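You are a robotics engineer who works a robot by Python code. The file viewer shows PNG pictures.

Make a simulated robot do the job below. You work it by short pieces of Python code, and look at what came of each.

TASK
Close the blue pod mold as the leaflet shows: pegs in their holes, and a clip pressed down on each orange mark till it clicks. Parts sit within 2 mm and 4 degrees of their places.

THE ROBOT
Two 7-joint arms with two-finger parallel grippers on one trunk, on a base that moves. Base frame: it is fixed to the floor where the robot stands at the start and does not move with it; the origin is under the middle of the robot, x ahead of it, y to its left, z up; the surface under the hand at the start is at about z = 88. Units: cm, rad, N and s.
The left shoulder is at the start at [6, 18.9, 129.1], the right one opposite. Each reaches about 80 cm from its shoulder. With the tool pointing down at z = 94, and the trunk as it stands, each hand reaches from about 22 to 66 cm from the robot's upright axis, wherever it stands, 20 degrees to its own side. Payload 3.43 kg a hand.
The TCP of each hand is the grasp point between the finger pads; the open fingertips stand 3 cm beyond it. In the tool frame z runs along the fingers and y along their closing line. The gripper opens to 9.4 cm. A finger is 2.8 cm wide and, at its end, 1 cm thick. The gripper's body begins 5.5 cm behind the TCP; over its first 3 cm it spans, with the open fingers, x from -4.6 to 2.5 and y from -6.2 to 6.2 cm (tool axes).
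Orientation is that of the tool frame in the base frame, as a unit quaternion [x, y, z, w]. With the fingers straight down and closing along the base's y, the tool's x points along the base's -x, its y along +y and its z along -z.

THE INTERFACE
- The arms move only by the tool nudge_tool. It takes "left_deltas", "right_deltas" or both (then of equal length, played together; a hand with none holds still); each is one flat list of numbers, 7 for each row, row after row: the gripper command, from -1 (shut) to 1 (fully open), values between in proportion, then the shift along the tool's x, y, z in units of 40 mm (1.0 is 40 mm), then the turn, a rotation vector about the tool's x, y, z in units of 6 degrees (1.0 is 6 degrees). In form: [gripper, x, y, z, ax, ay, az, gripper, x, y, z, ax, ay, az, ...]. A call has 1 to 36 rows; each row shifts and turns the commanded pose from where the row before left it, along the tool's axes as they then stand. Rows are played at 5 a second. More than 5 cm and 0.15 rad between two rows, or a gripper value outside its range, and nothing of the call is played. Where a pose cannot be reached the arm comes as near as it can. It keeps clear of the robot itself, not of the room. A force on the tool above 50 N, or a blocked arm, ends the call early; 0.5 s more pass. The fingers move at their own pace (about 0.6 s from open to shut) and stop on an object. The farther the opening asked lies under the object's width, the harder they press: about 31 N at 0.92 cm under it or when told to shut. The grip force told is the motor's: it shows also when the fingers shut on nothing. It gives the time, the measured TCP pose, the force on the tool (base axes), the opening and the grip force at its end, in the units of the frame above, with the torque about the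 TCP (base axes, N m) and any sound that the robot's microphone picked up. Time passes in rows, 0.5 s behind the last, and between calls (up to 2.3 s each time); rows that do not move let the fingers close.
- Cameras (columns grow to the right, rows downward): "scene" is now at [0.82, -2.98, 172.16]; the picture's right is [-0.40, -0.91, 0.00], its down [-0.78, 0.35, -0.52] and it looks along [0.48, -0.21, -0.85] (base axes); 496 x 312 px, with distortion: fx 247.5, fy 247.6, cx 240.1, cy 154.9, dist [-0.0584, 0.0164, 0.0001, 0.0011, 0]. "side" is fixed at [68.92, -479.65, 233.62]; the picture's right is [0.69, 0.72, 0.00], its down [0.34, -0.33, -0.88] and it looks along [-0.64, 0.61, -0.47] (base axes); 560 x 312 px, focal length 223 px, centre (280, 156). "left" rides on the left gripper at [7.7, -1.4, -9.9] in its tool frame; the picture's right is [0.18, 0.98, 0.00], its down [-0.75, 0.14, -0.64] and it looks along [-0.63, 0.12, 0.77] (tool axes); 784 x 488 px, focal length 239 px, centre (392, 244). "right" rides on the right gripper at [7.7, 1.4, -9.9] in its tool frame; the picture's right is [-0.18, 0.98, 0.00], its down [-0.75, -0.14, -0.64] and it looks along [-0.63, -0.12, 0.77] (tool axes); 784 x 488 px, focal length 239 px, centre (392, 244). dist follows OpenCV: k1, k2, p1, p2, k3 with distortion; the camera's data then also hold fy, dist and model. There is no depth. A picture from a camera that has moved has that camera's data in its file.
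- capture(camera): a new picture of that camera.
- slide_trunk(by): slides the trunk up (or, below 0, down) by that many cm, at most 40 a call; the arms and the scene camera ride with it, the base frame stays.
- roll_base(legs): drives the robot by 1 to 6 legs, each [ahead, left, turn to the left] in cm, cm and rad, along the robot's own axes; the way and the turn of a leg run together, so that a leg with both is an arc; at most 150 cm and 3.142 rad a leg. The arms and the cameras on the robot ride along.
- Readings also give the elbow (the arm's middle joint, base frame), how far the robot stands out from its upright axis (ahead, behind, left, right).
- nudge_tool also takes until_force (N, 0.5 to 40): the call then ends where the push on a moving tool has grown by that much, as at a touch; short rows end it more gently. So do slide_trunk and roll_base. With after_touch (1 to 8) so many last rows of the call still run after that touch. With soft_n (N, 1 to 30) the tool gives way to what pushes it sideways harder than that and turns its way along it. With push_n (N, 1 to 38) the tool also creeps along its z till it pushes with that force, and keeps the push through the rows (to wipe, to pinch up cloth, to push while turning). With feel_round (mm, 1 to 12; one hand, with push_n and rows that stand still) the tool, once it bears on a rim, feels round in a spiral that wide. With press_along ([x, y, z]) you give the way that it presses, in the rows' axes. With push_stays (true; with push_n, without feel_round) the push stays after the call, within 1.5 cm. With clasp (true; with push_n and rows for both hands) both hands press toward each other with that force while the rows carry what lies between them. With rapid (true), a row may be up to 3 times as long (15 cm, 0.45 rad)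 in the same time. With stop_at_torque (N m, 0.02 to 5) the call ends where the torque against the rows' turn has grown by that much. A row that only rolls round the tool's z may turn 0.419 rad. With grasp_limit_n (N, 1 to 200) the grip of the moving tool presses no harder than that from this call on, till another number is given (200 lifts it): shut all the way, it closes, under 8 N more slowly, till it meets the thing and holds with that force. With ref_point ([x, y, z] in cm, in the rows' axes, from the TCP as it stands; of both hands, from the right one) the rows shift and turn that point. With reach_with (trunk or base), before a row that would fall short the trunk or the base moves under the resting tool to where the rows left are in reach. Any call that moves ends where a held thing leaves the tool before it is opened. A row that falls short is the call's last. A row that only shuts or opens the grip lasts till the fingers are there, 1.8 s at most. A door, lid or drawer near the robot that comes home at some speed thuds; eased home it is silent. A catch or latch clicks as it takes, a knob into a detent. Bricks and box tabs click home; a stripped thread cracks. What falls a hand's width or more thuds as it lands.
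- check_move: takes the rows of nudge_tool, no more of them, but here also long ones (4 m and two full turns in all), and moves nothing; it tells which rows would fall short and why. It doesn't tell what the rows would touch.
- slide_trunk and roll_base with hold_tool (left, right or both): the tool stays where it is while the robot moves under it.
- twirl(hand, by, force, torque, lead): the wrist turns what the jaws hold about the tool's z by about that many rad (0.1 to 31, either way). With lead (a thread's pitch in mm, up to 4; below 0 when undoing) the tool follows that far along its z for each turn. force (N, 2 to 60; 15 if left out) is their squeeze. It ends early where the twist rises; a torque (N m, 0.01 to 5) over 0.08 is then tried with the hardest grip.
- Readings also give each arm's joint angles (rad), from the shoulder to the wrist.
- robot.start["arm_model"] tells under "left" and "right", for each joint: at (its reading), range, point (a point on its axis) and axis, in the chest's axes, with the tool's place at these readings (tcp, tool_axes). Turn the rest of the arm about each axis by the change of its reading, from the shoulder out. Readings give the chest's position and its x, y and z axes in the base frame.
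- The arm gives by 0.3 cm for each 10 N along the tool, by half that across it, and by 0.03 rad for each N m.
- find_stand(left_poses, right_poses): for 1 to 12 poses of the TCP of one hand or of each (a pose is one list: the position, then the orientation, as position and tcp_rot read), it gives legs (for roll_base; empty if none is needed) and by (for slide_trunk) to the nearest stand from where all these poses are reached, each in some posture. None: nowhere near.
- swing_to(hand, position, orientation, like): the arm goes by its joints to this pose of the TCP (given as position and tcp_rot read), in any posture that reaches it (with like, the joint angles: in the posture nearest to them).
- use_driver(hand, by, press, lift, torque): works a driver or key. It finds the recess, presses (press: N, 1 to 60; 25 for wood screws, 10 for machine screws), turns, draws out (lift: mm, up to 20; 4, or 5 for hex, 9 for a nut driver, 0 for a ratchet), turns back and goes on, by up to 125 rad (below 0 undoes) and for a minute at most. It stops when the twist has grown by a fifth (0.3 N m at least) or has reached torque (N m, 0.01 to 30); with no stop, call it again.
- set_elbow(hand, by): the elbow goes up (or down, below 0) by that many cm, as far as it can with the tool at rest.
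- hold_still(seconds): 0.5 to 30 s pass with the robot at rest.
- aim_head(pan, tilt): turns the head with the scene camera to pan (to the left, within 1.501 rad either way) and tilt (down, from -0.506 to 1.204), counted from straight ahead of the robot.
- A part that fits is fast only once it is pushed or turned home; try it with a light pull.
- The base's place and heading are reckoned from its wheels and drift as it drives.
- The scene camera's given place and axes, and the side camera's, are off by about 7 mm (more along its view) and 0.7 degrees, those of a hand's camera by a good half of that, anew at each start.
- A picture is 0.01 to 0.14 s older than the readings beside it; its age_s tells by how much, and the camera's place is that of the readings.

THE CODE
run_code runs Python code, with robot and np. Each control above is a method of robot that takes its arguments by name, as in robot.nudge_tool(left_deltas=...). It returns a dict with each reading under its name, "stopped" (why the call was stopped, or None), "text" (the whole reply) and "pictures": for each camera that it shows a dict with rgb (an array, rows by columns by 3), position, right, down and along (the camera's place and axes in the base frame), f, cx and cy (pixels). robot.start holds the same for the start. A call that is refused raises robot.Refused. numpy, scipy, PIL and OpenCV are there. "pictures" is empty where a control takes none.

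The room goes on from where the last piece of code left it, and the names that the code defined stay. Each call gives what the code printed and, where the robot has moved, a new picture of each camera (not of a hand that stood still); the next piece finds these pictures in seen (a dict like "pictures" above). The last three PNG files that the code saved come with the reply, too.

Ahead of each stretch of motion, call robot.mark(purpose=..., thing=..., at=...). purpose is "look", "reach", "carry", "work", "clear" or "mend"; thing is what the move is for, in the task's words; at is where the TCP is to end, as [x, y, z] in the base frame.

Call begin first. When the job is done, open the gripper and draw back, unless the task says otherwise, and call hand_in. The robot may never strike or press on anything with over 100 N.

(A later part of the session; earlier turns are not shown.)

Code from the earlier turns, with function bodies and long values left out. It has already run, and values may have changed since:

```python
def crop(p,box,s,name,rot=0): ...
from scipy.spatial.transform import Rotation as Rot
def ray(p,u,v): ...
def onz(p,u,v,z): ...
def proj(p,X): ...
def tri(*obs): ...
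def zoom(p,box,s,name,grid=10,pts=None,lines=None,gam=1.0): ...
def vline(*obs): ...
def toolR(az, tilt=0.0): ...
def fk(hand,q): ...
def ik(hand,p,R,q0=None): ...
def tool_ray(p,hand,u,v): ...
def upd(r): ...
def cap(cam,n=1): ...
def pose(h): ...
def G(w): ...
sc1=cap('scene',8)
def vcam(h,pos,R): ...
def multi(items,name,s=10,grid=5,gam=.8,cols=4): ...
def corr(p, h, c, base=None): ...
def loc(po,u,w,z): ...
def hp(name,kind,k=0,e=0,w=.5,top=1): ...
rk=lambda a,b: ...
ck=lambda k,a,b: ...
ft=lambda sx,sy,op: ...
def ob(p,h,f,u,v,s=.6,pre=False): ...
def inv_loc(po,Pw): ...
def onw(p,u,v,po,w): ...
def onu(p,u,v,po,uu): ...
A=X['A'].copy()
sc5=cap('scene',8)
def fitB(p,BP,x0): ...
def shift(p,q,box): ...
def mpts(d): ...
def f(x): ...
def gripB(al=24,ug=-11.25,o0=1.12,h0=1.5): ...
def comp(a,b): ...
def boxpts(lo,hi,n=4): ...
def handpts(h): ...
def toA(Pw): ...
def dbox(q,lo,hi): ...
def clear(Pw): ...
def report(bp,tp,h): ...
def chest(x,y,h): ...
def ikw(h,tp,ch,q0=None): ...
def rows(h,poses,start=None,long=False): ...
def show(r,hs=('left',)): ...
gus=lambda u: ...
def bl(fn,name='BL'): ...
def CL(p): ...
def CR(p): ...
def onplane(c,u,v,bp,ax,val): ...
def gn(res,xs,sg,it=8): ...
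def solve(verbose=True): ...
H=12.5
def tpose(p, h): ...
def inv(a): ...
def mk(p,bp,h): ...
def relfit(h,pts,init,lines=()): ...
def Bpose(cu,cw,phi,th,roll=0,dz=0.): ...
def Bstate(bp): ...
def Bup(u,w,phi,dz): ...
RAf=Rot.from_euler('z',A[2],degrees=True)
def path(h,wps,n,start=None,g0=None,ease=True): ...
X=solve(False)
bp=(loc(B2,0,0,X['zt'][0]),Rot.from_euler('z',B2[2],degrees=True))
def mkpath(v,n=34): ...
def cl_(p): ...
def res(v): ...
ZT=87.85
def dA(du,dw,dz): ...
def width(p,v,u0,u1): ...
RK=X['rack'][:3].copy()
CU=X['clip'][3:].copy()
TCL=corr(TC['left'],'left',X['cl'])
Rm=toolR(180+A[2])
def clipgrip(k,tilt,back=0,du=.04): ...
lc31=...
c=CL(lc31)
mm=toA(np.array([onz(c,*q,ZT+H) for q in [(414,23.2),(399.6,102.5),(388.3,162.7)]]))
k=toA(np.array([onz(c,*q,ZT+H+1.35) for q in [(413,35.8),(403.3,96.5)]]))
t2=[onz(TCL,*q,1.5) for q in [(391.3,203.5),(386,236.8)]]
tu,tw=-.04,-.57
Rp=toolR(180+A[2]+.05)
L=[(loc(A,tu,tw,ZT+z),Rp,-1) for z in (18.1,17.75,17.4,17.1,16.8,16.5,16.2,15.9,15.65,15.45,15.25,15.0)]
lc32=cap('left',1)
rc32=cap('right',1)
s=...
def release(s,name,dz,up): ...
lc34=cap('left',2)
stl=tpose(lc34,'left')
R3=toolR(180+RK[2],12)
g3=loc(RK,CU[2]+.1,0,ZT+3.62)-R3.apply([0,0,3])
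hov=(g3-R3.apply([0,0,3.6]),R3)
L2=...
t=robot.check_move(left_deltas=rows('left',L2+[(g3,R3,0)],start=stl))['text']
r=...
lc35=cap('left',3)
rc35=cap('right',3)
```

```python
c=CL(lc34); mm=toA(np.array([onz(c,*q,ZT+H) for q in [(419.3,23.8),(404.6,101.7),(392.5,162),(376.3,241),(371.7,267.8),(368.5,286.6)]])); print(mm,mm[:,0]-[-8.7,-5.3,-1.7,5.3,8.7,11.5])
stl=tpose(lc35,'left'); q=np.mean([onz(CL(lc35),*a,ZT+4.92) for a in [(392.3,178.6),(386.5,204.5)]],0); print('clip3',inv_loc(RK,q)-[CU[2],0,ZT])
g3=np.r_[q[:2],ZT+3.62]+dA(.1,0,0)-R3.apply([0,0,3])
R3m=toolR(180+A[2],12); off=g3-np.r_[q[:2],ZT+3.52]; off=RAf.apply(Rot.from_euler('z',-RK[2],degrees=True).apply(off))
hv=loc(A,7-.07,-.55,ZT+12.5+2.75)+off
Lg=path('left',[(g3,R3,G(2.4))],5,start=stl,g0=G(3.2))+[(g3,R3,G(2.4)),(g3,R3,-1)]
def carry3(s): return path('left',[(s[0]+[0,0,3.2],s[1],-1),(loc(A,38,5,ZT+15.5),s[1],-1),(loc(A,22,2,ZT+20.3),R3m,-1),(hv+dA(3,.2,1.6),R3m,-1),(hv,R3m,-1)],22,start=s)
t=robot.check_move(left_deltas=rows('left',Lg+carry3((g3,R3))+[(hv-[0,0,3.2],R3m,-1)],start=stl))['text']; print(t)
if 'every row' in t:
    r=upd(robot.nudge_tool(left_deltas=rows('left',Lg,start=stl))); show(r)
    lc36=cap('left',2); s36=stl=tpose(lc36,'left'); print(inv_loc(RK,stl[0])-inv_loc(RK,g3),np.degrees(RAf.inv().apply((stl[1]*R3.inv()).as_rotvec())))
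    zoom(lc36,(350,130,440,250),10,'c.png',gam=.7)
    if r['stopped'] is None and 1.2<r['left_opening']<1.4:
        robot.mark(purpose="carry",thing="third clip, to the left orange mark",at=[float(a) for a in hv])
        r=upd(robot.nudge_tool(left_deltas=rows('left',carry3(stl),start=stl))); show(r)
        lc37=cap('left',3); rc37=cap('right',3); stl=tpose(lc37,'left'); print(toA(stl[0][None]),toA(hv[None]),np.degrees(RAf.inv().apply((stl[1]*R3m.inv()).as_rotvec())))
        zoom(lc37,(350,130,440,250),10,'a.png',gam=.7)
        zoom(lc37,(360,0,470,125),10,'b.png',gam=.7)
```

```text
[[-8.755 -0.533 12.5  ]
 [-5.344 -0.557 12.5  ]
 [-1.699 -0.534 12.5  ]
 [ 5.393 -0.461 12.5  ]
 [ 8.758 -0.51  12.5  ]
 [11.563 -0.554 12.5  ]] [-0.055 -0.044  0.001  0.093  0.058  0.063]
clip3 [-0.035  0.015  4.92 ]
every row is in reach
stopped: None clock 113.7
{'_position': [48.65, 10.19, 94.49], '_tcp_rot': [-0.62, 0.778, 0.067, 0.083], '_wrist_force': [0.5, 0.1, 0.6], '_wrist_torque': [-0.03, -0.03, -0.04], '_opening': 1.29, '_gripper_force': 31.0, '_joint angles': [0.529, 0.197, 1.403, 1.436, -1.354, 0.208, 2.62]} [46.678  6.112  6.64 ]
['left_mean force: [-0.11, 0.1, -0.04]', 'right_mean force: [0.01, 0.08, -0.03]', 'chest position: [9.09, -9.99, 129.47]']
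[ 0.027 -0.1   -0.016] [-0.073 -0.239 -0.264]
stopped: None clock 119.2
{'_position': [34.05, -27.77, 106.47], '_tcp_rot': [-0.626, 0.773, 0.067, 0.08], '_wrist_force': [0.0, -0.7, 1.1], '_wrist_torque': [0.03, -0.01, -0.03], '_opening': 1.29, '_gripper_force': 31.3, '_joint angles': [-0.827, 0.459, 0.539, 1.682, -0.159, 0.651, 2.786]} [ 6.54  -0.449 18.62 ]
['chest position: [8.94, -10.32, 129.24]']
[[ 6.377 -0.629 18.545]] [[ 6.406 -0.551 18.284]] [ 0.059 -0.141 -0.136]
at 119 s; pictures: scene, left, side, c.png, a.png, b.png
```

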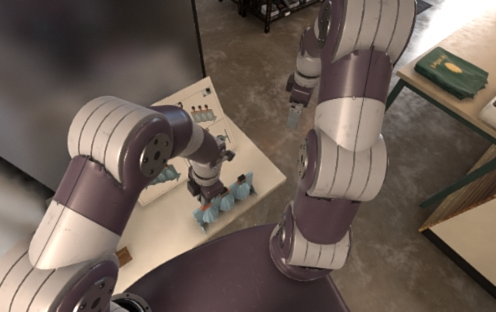

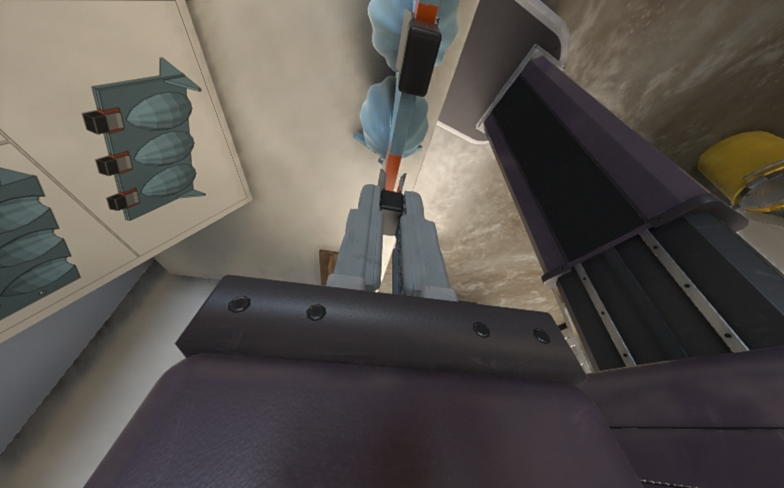

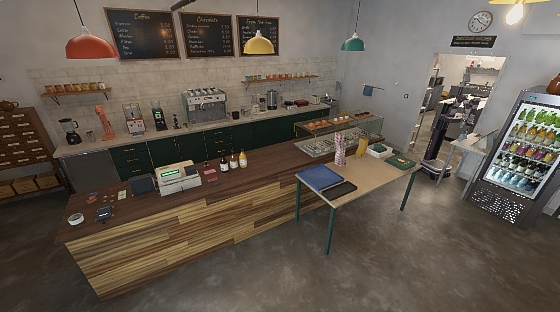

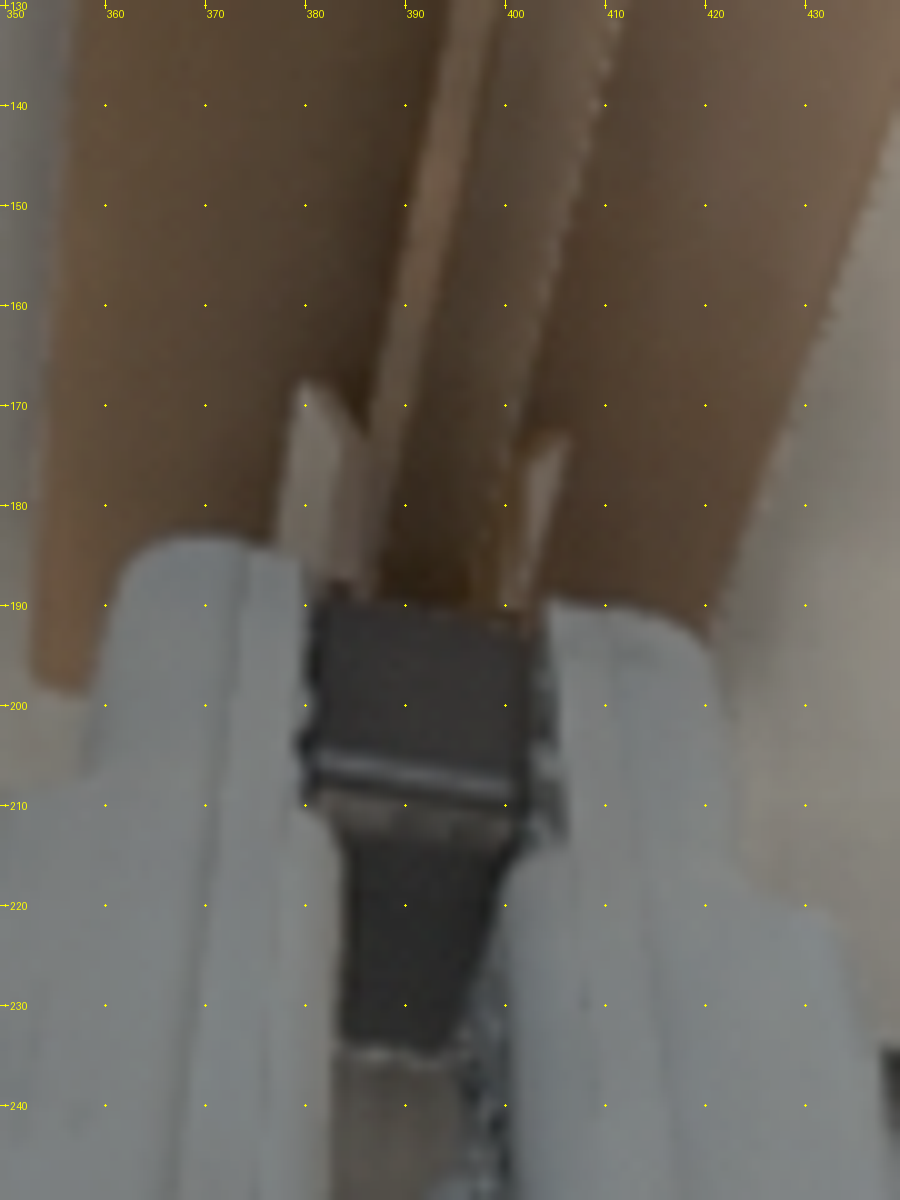

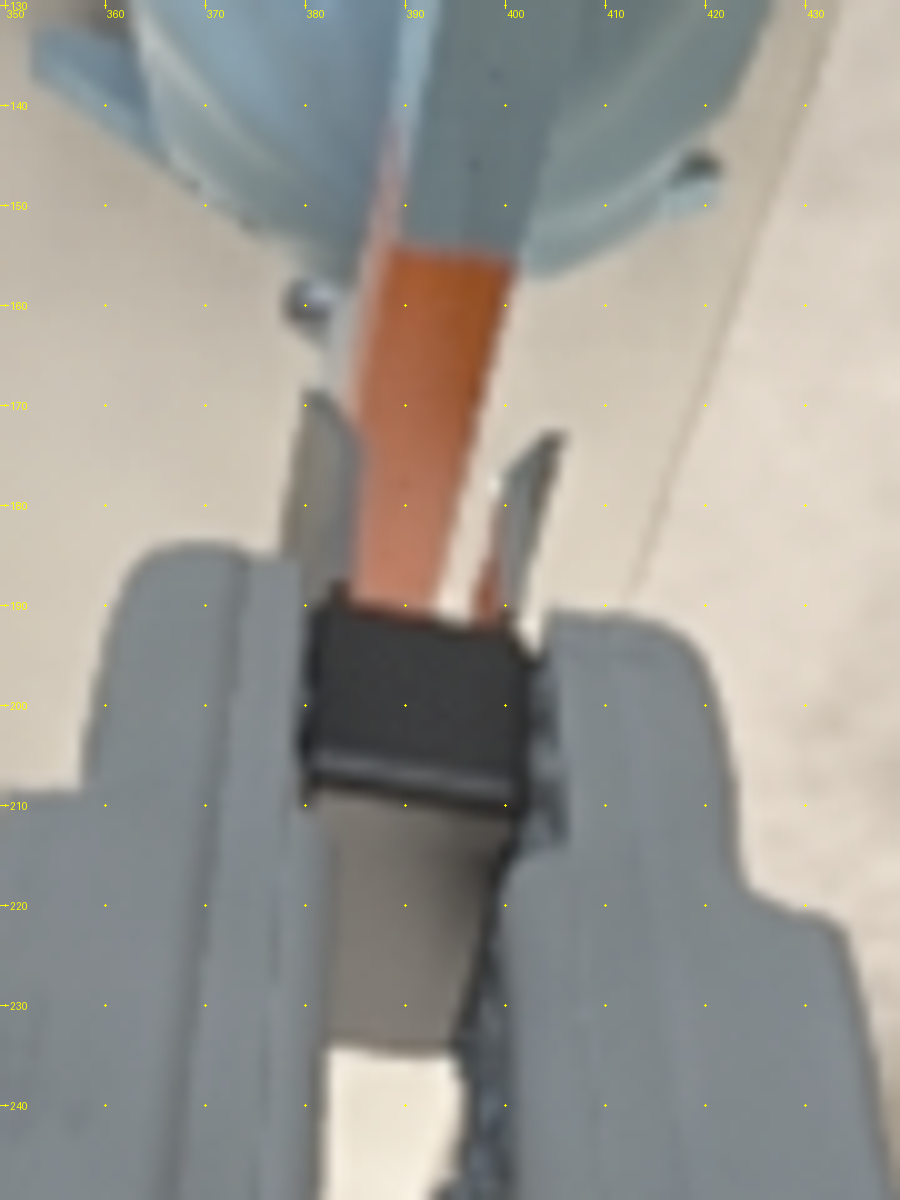

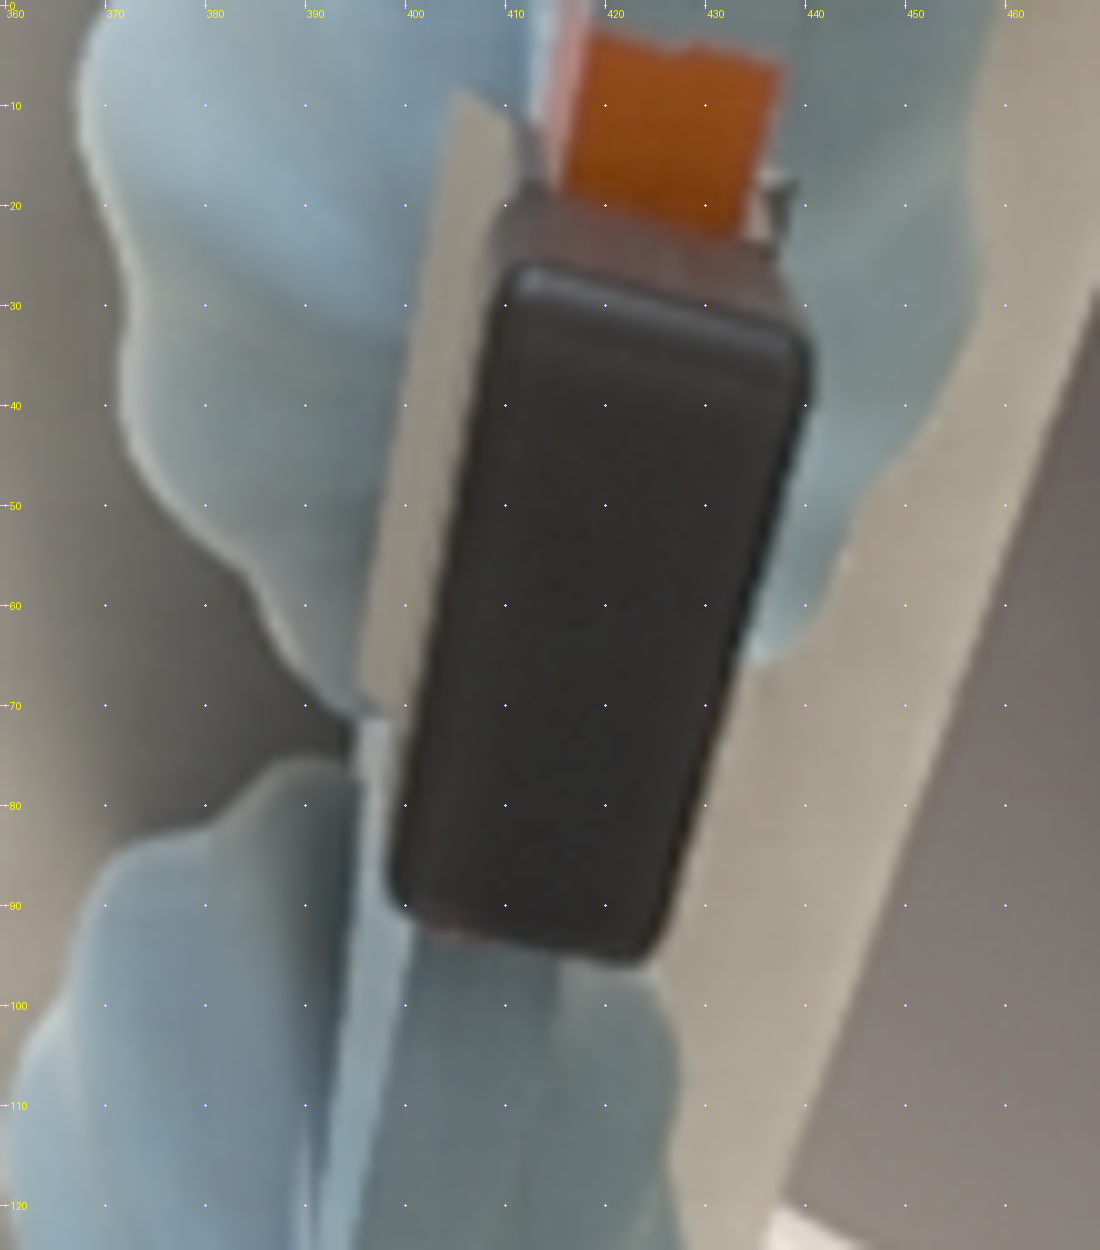

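```python
c=CL(lc37); mm=toA(np.array([onz(c,*q,ZT+H) for q in [(428,4.2),(395,154.5)]])); print(mm,mm[:,0]-[-1.7,5.3])
k=toA(np.array([onz(c,*q,ZT+H+1.35) for q in [(424.5,29.5),(411,94.3)]])); print('clip2',k,k.mean(0))
dz=s36[0][2]-ZT-4.92; print(dz)
for e in(0,.05):
    k=toA(np.array([onz(c,*q,stl[0][2]-dz-e) for q in [(390.7,207),(386,234.7)]])); print('clip3',k,k.mean(0),k[1,0]-k[0,0])
print('bottom edge',toA(onz(c,391.3,191,stl[0][2]-dz-1.4)[None]),'tcp',toA(stl[0][None]))
```

```text
[[-1.77  -0.656 12.5  ]
 [ 5.236 -0.632 12.5  ]] [-0.07  -0.064]
clip2 [[-1.198 -0.609 13.85 ]
 [ 1.17  -0.65  13.85 ]] [-0.014 -0.63  13.85 ]
1.6183201505891862
clip3 [[ 5.678 -0.605 16.927]
 [ 8.042 -0.736 16.927]] [ 6.86  -0.671 16.927] 2.363911066960924
clip3 [[ 5.725 -0.612 16.877]
 [ 8.101 -0.743 16.877]] [ 6.913 -0.678 16.877] 2.3762655834433435
bottom edge [[ 5.734 -0.595 15.527]] tcp [[ 6.377 -0.629 18.545]]
at 119 s; pictures: none, as the robot has not moved
```

```python
tu,tw=6.39,-.62
robot.mark(purpose="work",thing="third clip: press it down on the left orange mark",at=[float(a) for a in loc(A,tu,tw,ZT+15.55)])
L=[(loc(A,tu,tw,ZT+z),stl[1],-1) for z in (18.2,17.85,17.5,17.2,16.9,16.6,16.3,16.0,15.75,15.55,15.35,15.15)]
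r=upd(robot.nudge_tool(left_deltas=rows('left',L,start=stl),until_force=22)); show(r)
lc38=cap('left',1); rc38=cap('right',1); s=tpose(lc38,'left'); print(toA(s[0][None]),np.degrees(RAf.inv().apply((s[1]*R3m.inv()).as_rotvec())))
if 'snap' in r['text'] or 'click' in r['text']:
    robot.mark(purpose="work",thing="third clip: light pull to check that it holds",at=[float(a) for a in loc(A,tu,tw,ZT+15.7)])
    r=upd(robot.nudge_tool(left_deltas=rows('left',[(s[0]+[0,0,z],s[1],-1) for z in(.28,.52,.52)],start=s))); show(r)
    lc39=cap('left',1); rc39=cap('right',1); s=tpose(lc39,'left'); print(toA(s[0][None]))
    print('mold vs hand',shift(lc38,lc39,(383,172,404,188)),shift(lc38,lc39,(390,20,445,130)),'mold in right cam',shift(rc38,rc39,(472,110,525,180)))
    zoom(lc39,(350,130,440,250),10,'a.png',gam=.7)
```

```text
stopped: None clock 121.8
{'_position': [33.94, -27.66, 103.53], '_tcp_rot': [-0.626, 0.773, 0.066, 0.082], '_wrist_force': [-0.6, 1.6, 15.0], '_wrist_torque': [0.13, 0.0, 0.04], '_opening': 1.28, '_gripper_force': 31.2, '_joint angles': [-0.827, 0.534, 0.565, 1.639, -0.175, 0.597, 2.805]} [ 6.625 -0.579 15.68 ]
['chest position: [8.85, -10.37, 129.35]', 'heard: snap']
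[[ 6.521 -0.533 15.599]] [-0.072 -0.245 -0.085]
stopped: None clock 122.5
{'_position': [33.97, -27.66, 103.53], '_tcp_rot': [-0.626, 0.772, 0.067, 0.081], '_wrist_force': [-0.9, 1.0, 2.6], '_wrist_torque': [0.07, -0.01, 0.0], '_opening': 1.28, '_gripper_force': 31.2, '_joint angles': [-0.827, 0.531, 0.565, 1.642, -0.173, 0.595, 2.801]} [ 6.632 -0.549 15.68 ]
['chest position: [8.87, -10.27, 129.24]']
[[ 6.522 -0.502 15.602]]
mold vs hand (array([ 0.031, -0.04 ], dtype=float32), 0.994) (array([0.13 , 0.062], dtype=float32), 0.997) mold in right cam (array([ 0.399, -0.252], dtype=float32), 0.947)
at 123 s; pictures: scene, left, side, a.png
```

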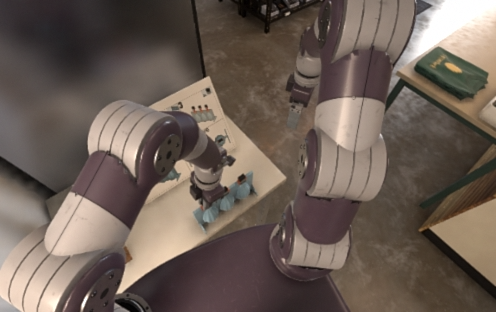

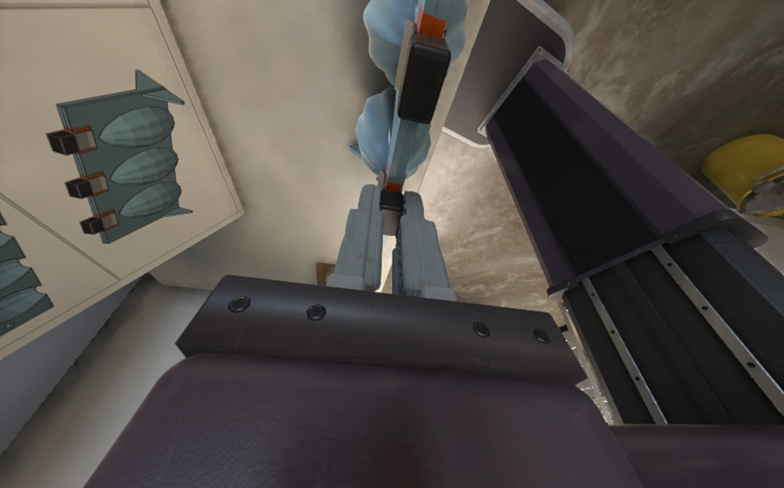

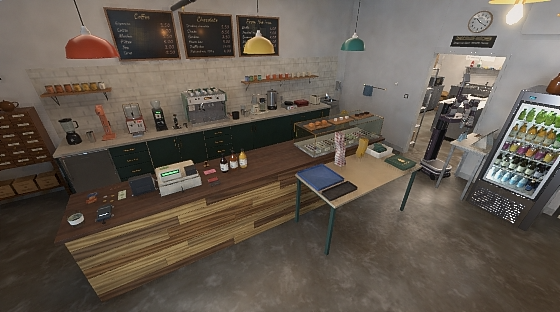

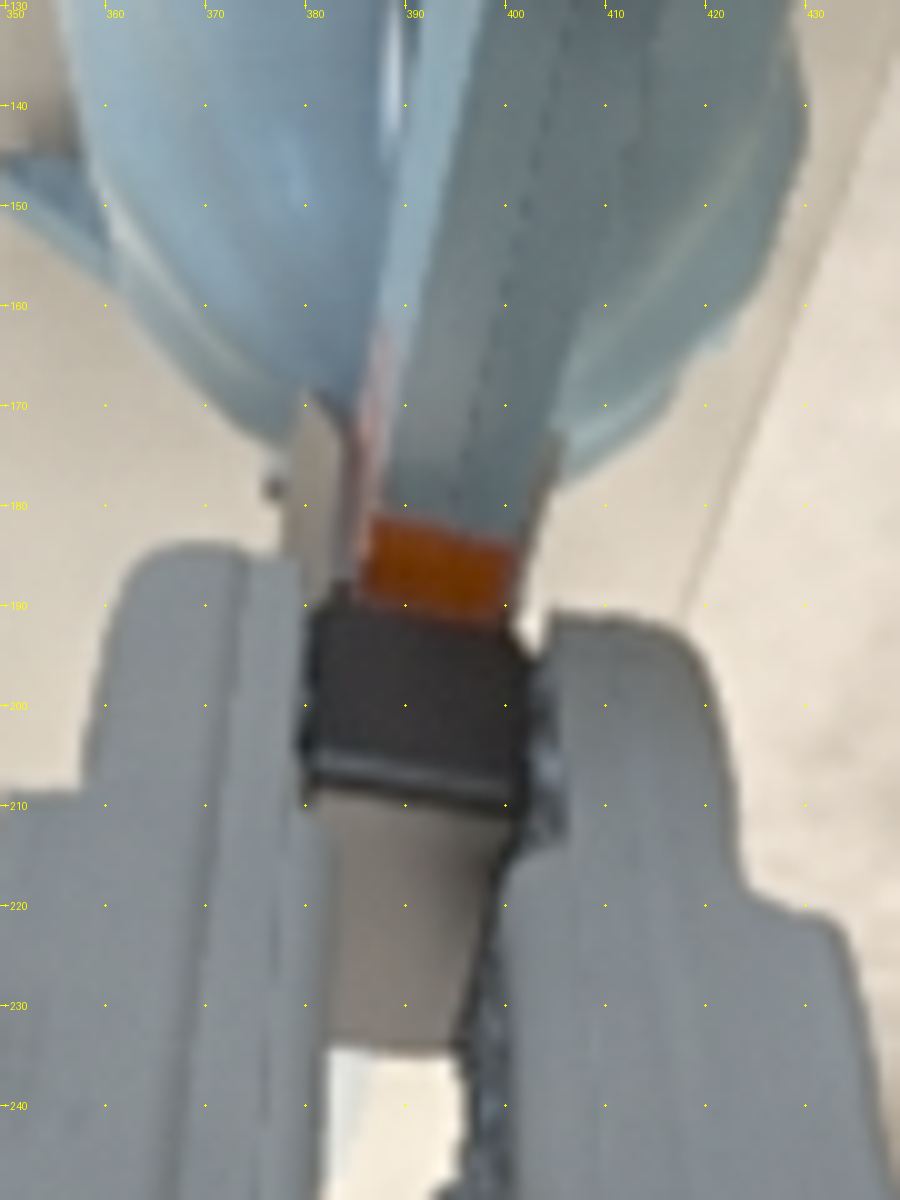

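```python
r=upd(robot.nudge_tool(left_deltas=rows('left',[(s[0]+[0,0,z],s[1],-1) for z in(.26,.26)],start=s))); show(r)
lc40=cap('left',1); s=tpose(lc40,'left'); print(toA(s[0][None]))
sh=shift(lc38,lc40,(383,172,404,188))[0]; print('mold vs hand',sh,shift(lc38,lc40,(390,20,445,130)))
if np.abs(sh).max()<.6:
    dn=s[0]+[0,0,-.12]; fin=loc(A,4,1,ZT+30)
    robot.mark(purpose="clear",thing="closed pod mold with its three clips",at=[float(a) for a in fin])
    L=[(dn,s[1],-1),(dn,s[1],G(3.5))]+path('left',[(dn+[0,0,4],s[1],G(6)),(fin,toolR(180+A[2],0),1)],9,start=(dn,s[1]),g0=G(3.5))
    r=upd(robot.nudge_tool(left_deltas=rows('left',L,start=s))); show(r)
    lc41=cap('left',4); rc41=cap('right',4)
    zoom(lc41,(350,0,490,230),6,'a.png',gam=.8)
    zoom(rc41,(465,100,675,235),7,'b.png',gam=.9)
```

```text
stopped: None clock 123.1
{'_position': [34.05, -27.83, 103.7], '_tcp_rot': [-0.626, 0.772, 0.068, 0.084], '_wrist_force': [0.3, 0.6, -3.1], '_wrist_torque': [0.16, -0.07, 0.01], '_opening': 1.28, '_gripper_force': 30.9, '_joint angles': [-0.829, 0.527, 0.564, 1.644, -0.176, 0.604, 2.806]} [ 6.481 -0.436 15.85 ]
['chest position: [8.94, -10.3, 129.19]']
[[ 6.503 -0.568 15.796]]
mold vs hand [-0.009 -0.135] (array([ 0.038, -0.186], dtype=float32), 0.997)
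stopped: None clock 125.9
{'_position': [35.09, -30.46, 117.91], '_tcp_rot': [-0.631, 0.776, -0.003, -0.005], '_wrist_force': [-0.6, -0.7, 1.3], '_wrist_torque': [0.0, 0.03, 0.01], '_opening': 9.37, '_gripper_force': 0.0, '_joint angles': [-0.759, 0.195, 0.428, 1.756, 0.012, 0.749, 2.574]} [ 4.118  1.118 30.06 ]
['chest position: [8.96, -10.26, 129.28]']
at 126 s; pictures: scene, left, side, a.png, b.png
```

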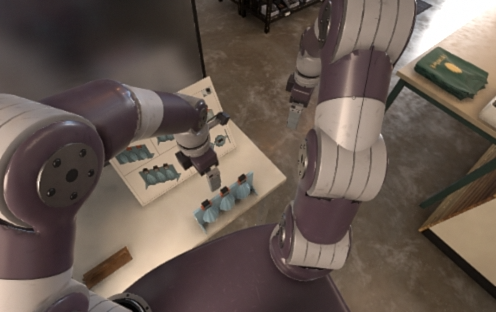

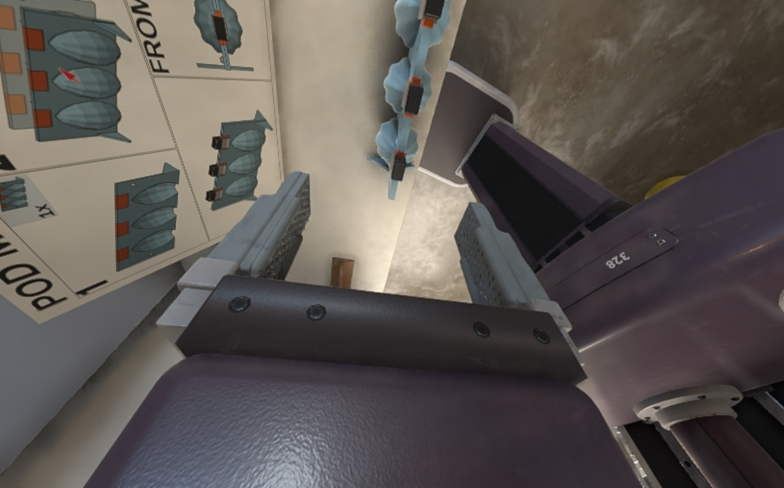

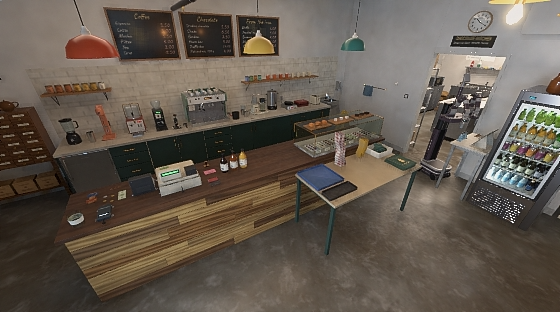

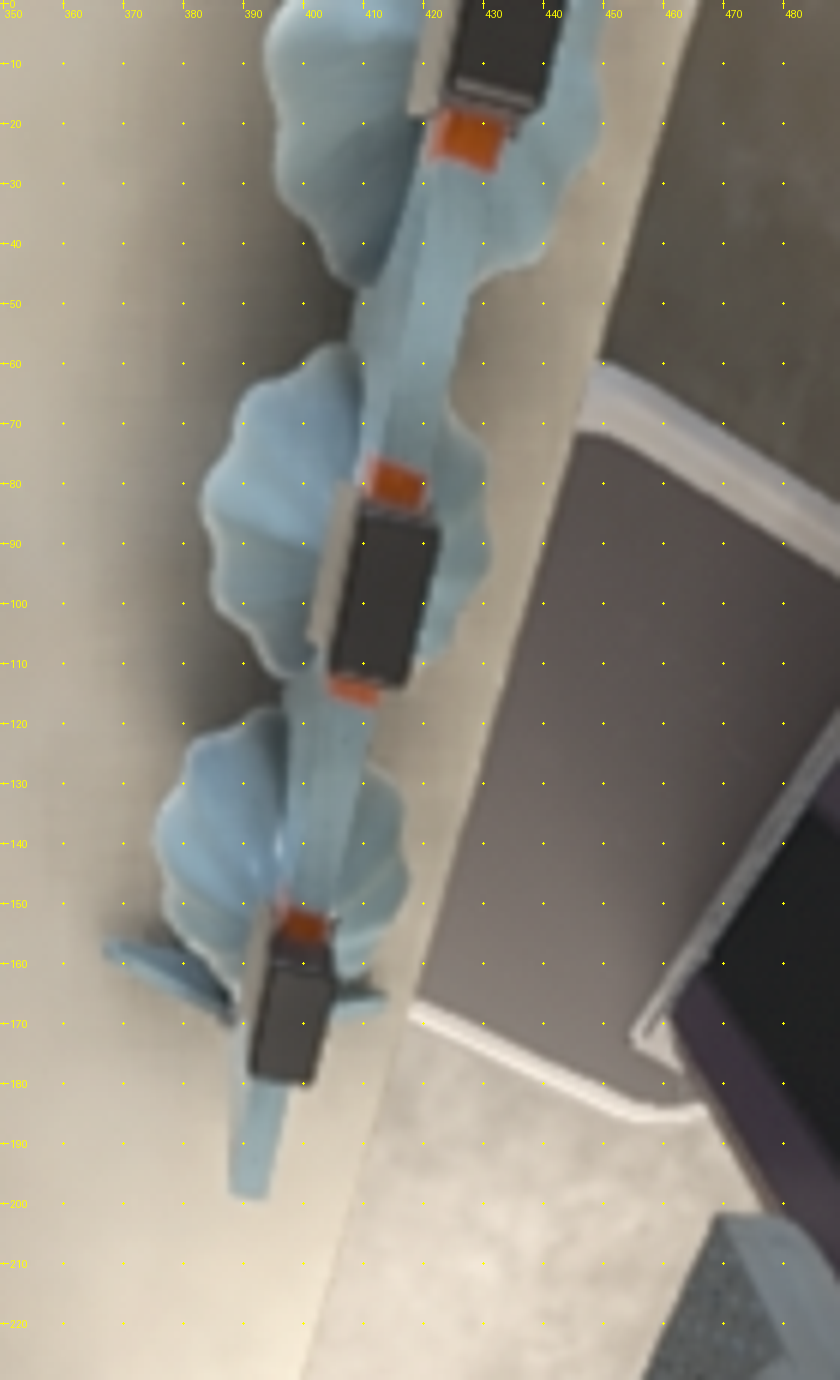

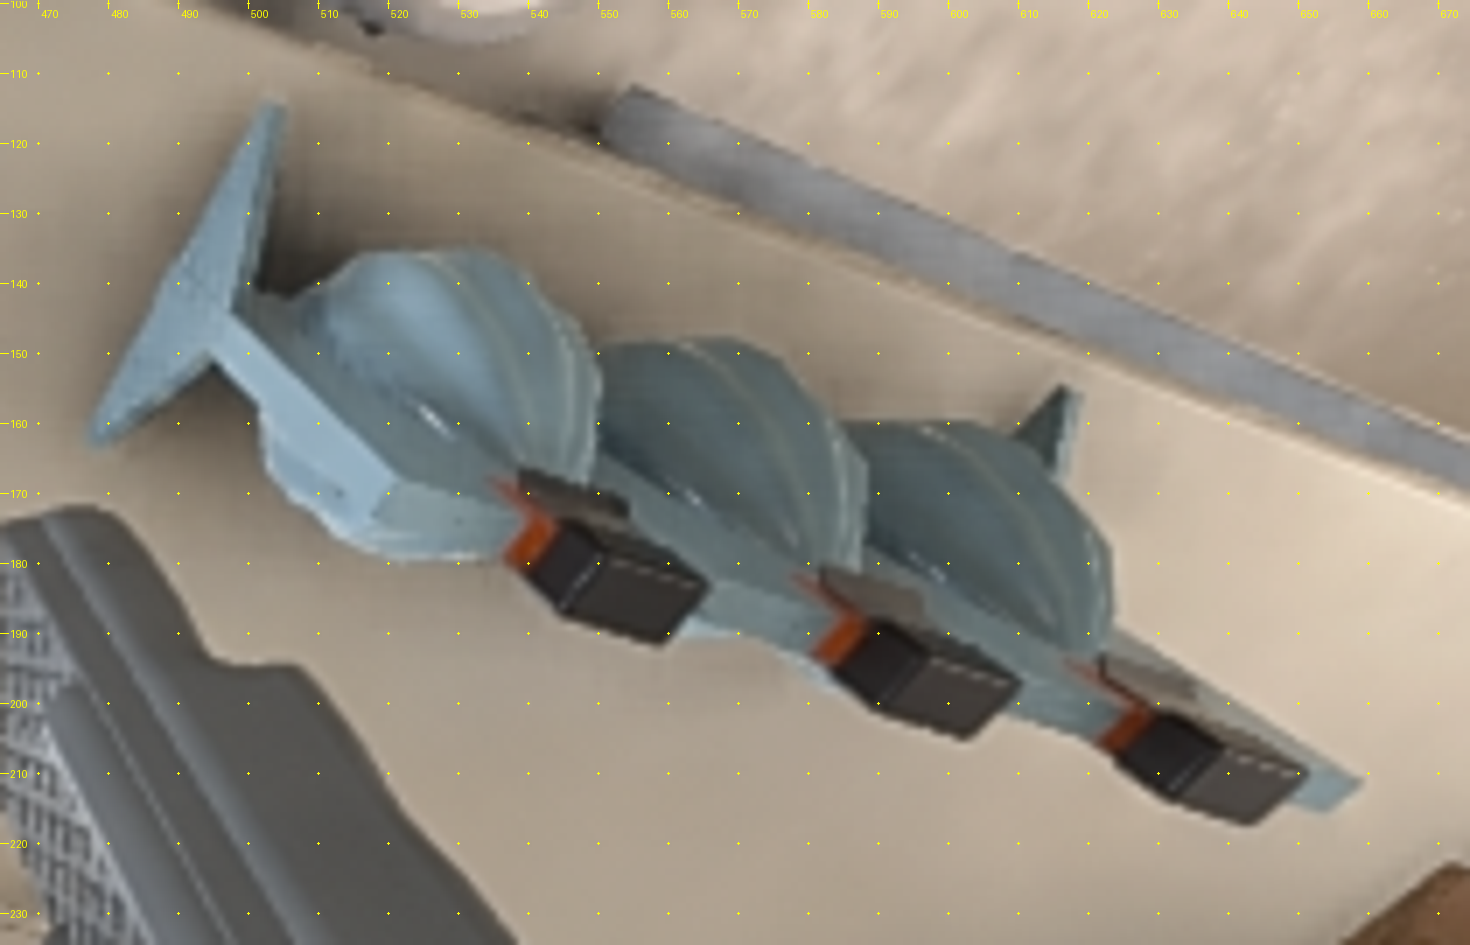

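```python
c=CL(lc41)
mm=toA(np.array([onz(c,*q,ZT+H) for q in [(427.3,27),(416.3,77),(408.5,116.2),(400.7,151.3),(391,199.2)]])); u0=mm[:,0]-[-5.3,-1.7,1.7,5.3,11.5]; print(u0,mm[:,1])
k=toA(np.array([onz(c,*q,ZT+H+1.35) for q in [(431.7,16),(416,85.3),(410.5,113),(400.3,160.3),(396.3,179.8)]])); print('clip offsets',k[:,0]-[-5.82,-1.18,1.18,5.82,8.18]-u0.mean(),k[:,1]-mm[:,1].mean())
sc41=cap('scene',4); print('leaflet',shift(sc1,sc41,(140,163,185,190)),'rack',shift(sc5,sc41,(122,244,136,262)))
print('rack end',toA(np.array([onz(c,*q,ZT+.6) for q in [(333,256.5),(355,260.5)]])),toA(np.array([rk(-1,1)(X),rk(-1,-1)(X)])))
crop(sc41,(180,160,270,240),11,'a.png')
```

```text
[-0.221 -0.236 -0.243 -0.198 -0.216] [-0.461 -0.427 -0.479 -0.443 -0.503]
clip offsets [-0.075 -0.002 -0.058  0.039 -0.004] [-0.02   0.042 -0.002 -0.005 -0.03 ]
leaflet (array([0.206, 0.17 ], dtype=float32), 0.907) rack (array([-0.082,  0.193], dtype=float32), 0.965)
rack end [[34.226  8.281  0.6  ]
 [34.545  3.346  0.6  ]] [[34.656  8.473  0.614]
 [34.727  3.592  0.614]]
at 126 s; pictures: a.png
```

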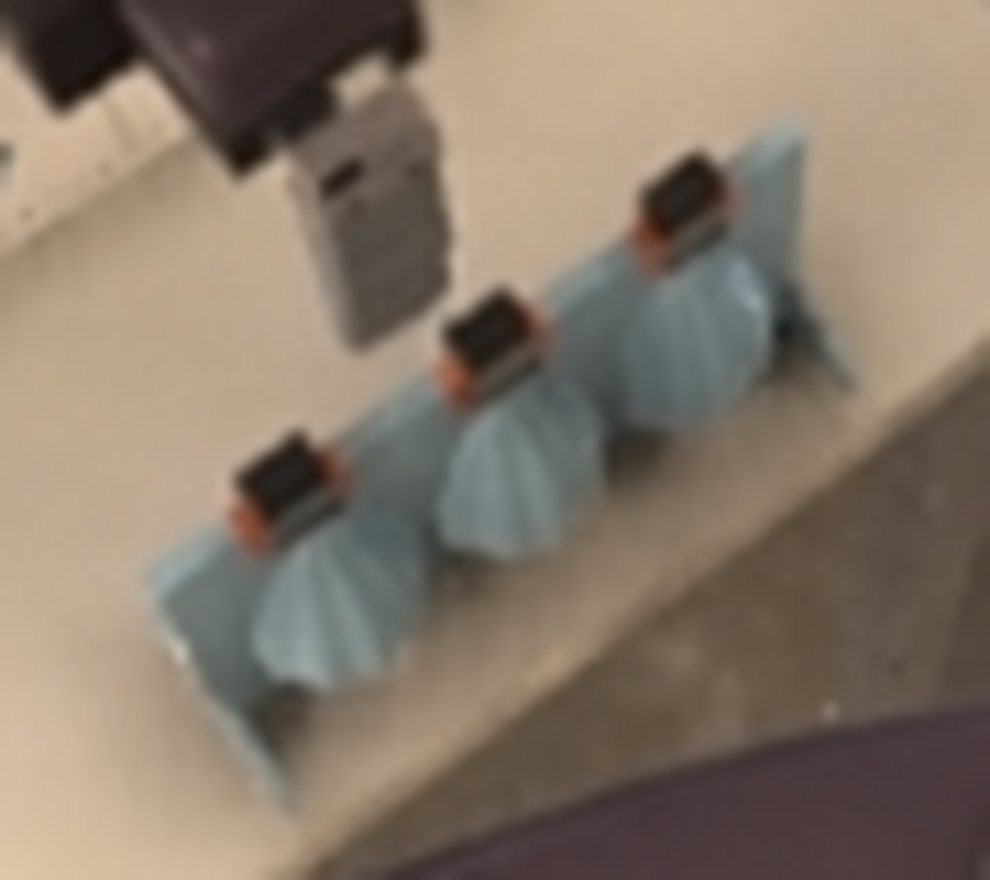

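Request:
hand_in()

```text
Handed in.
```

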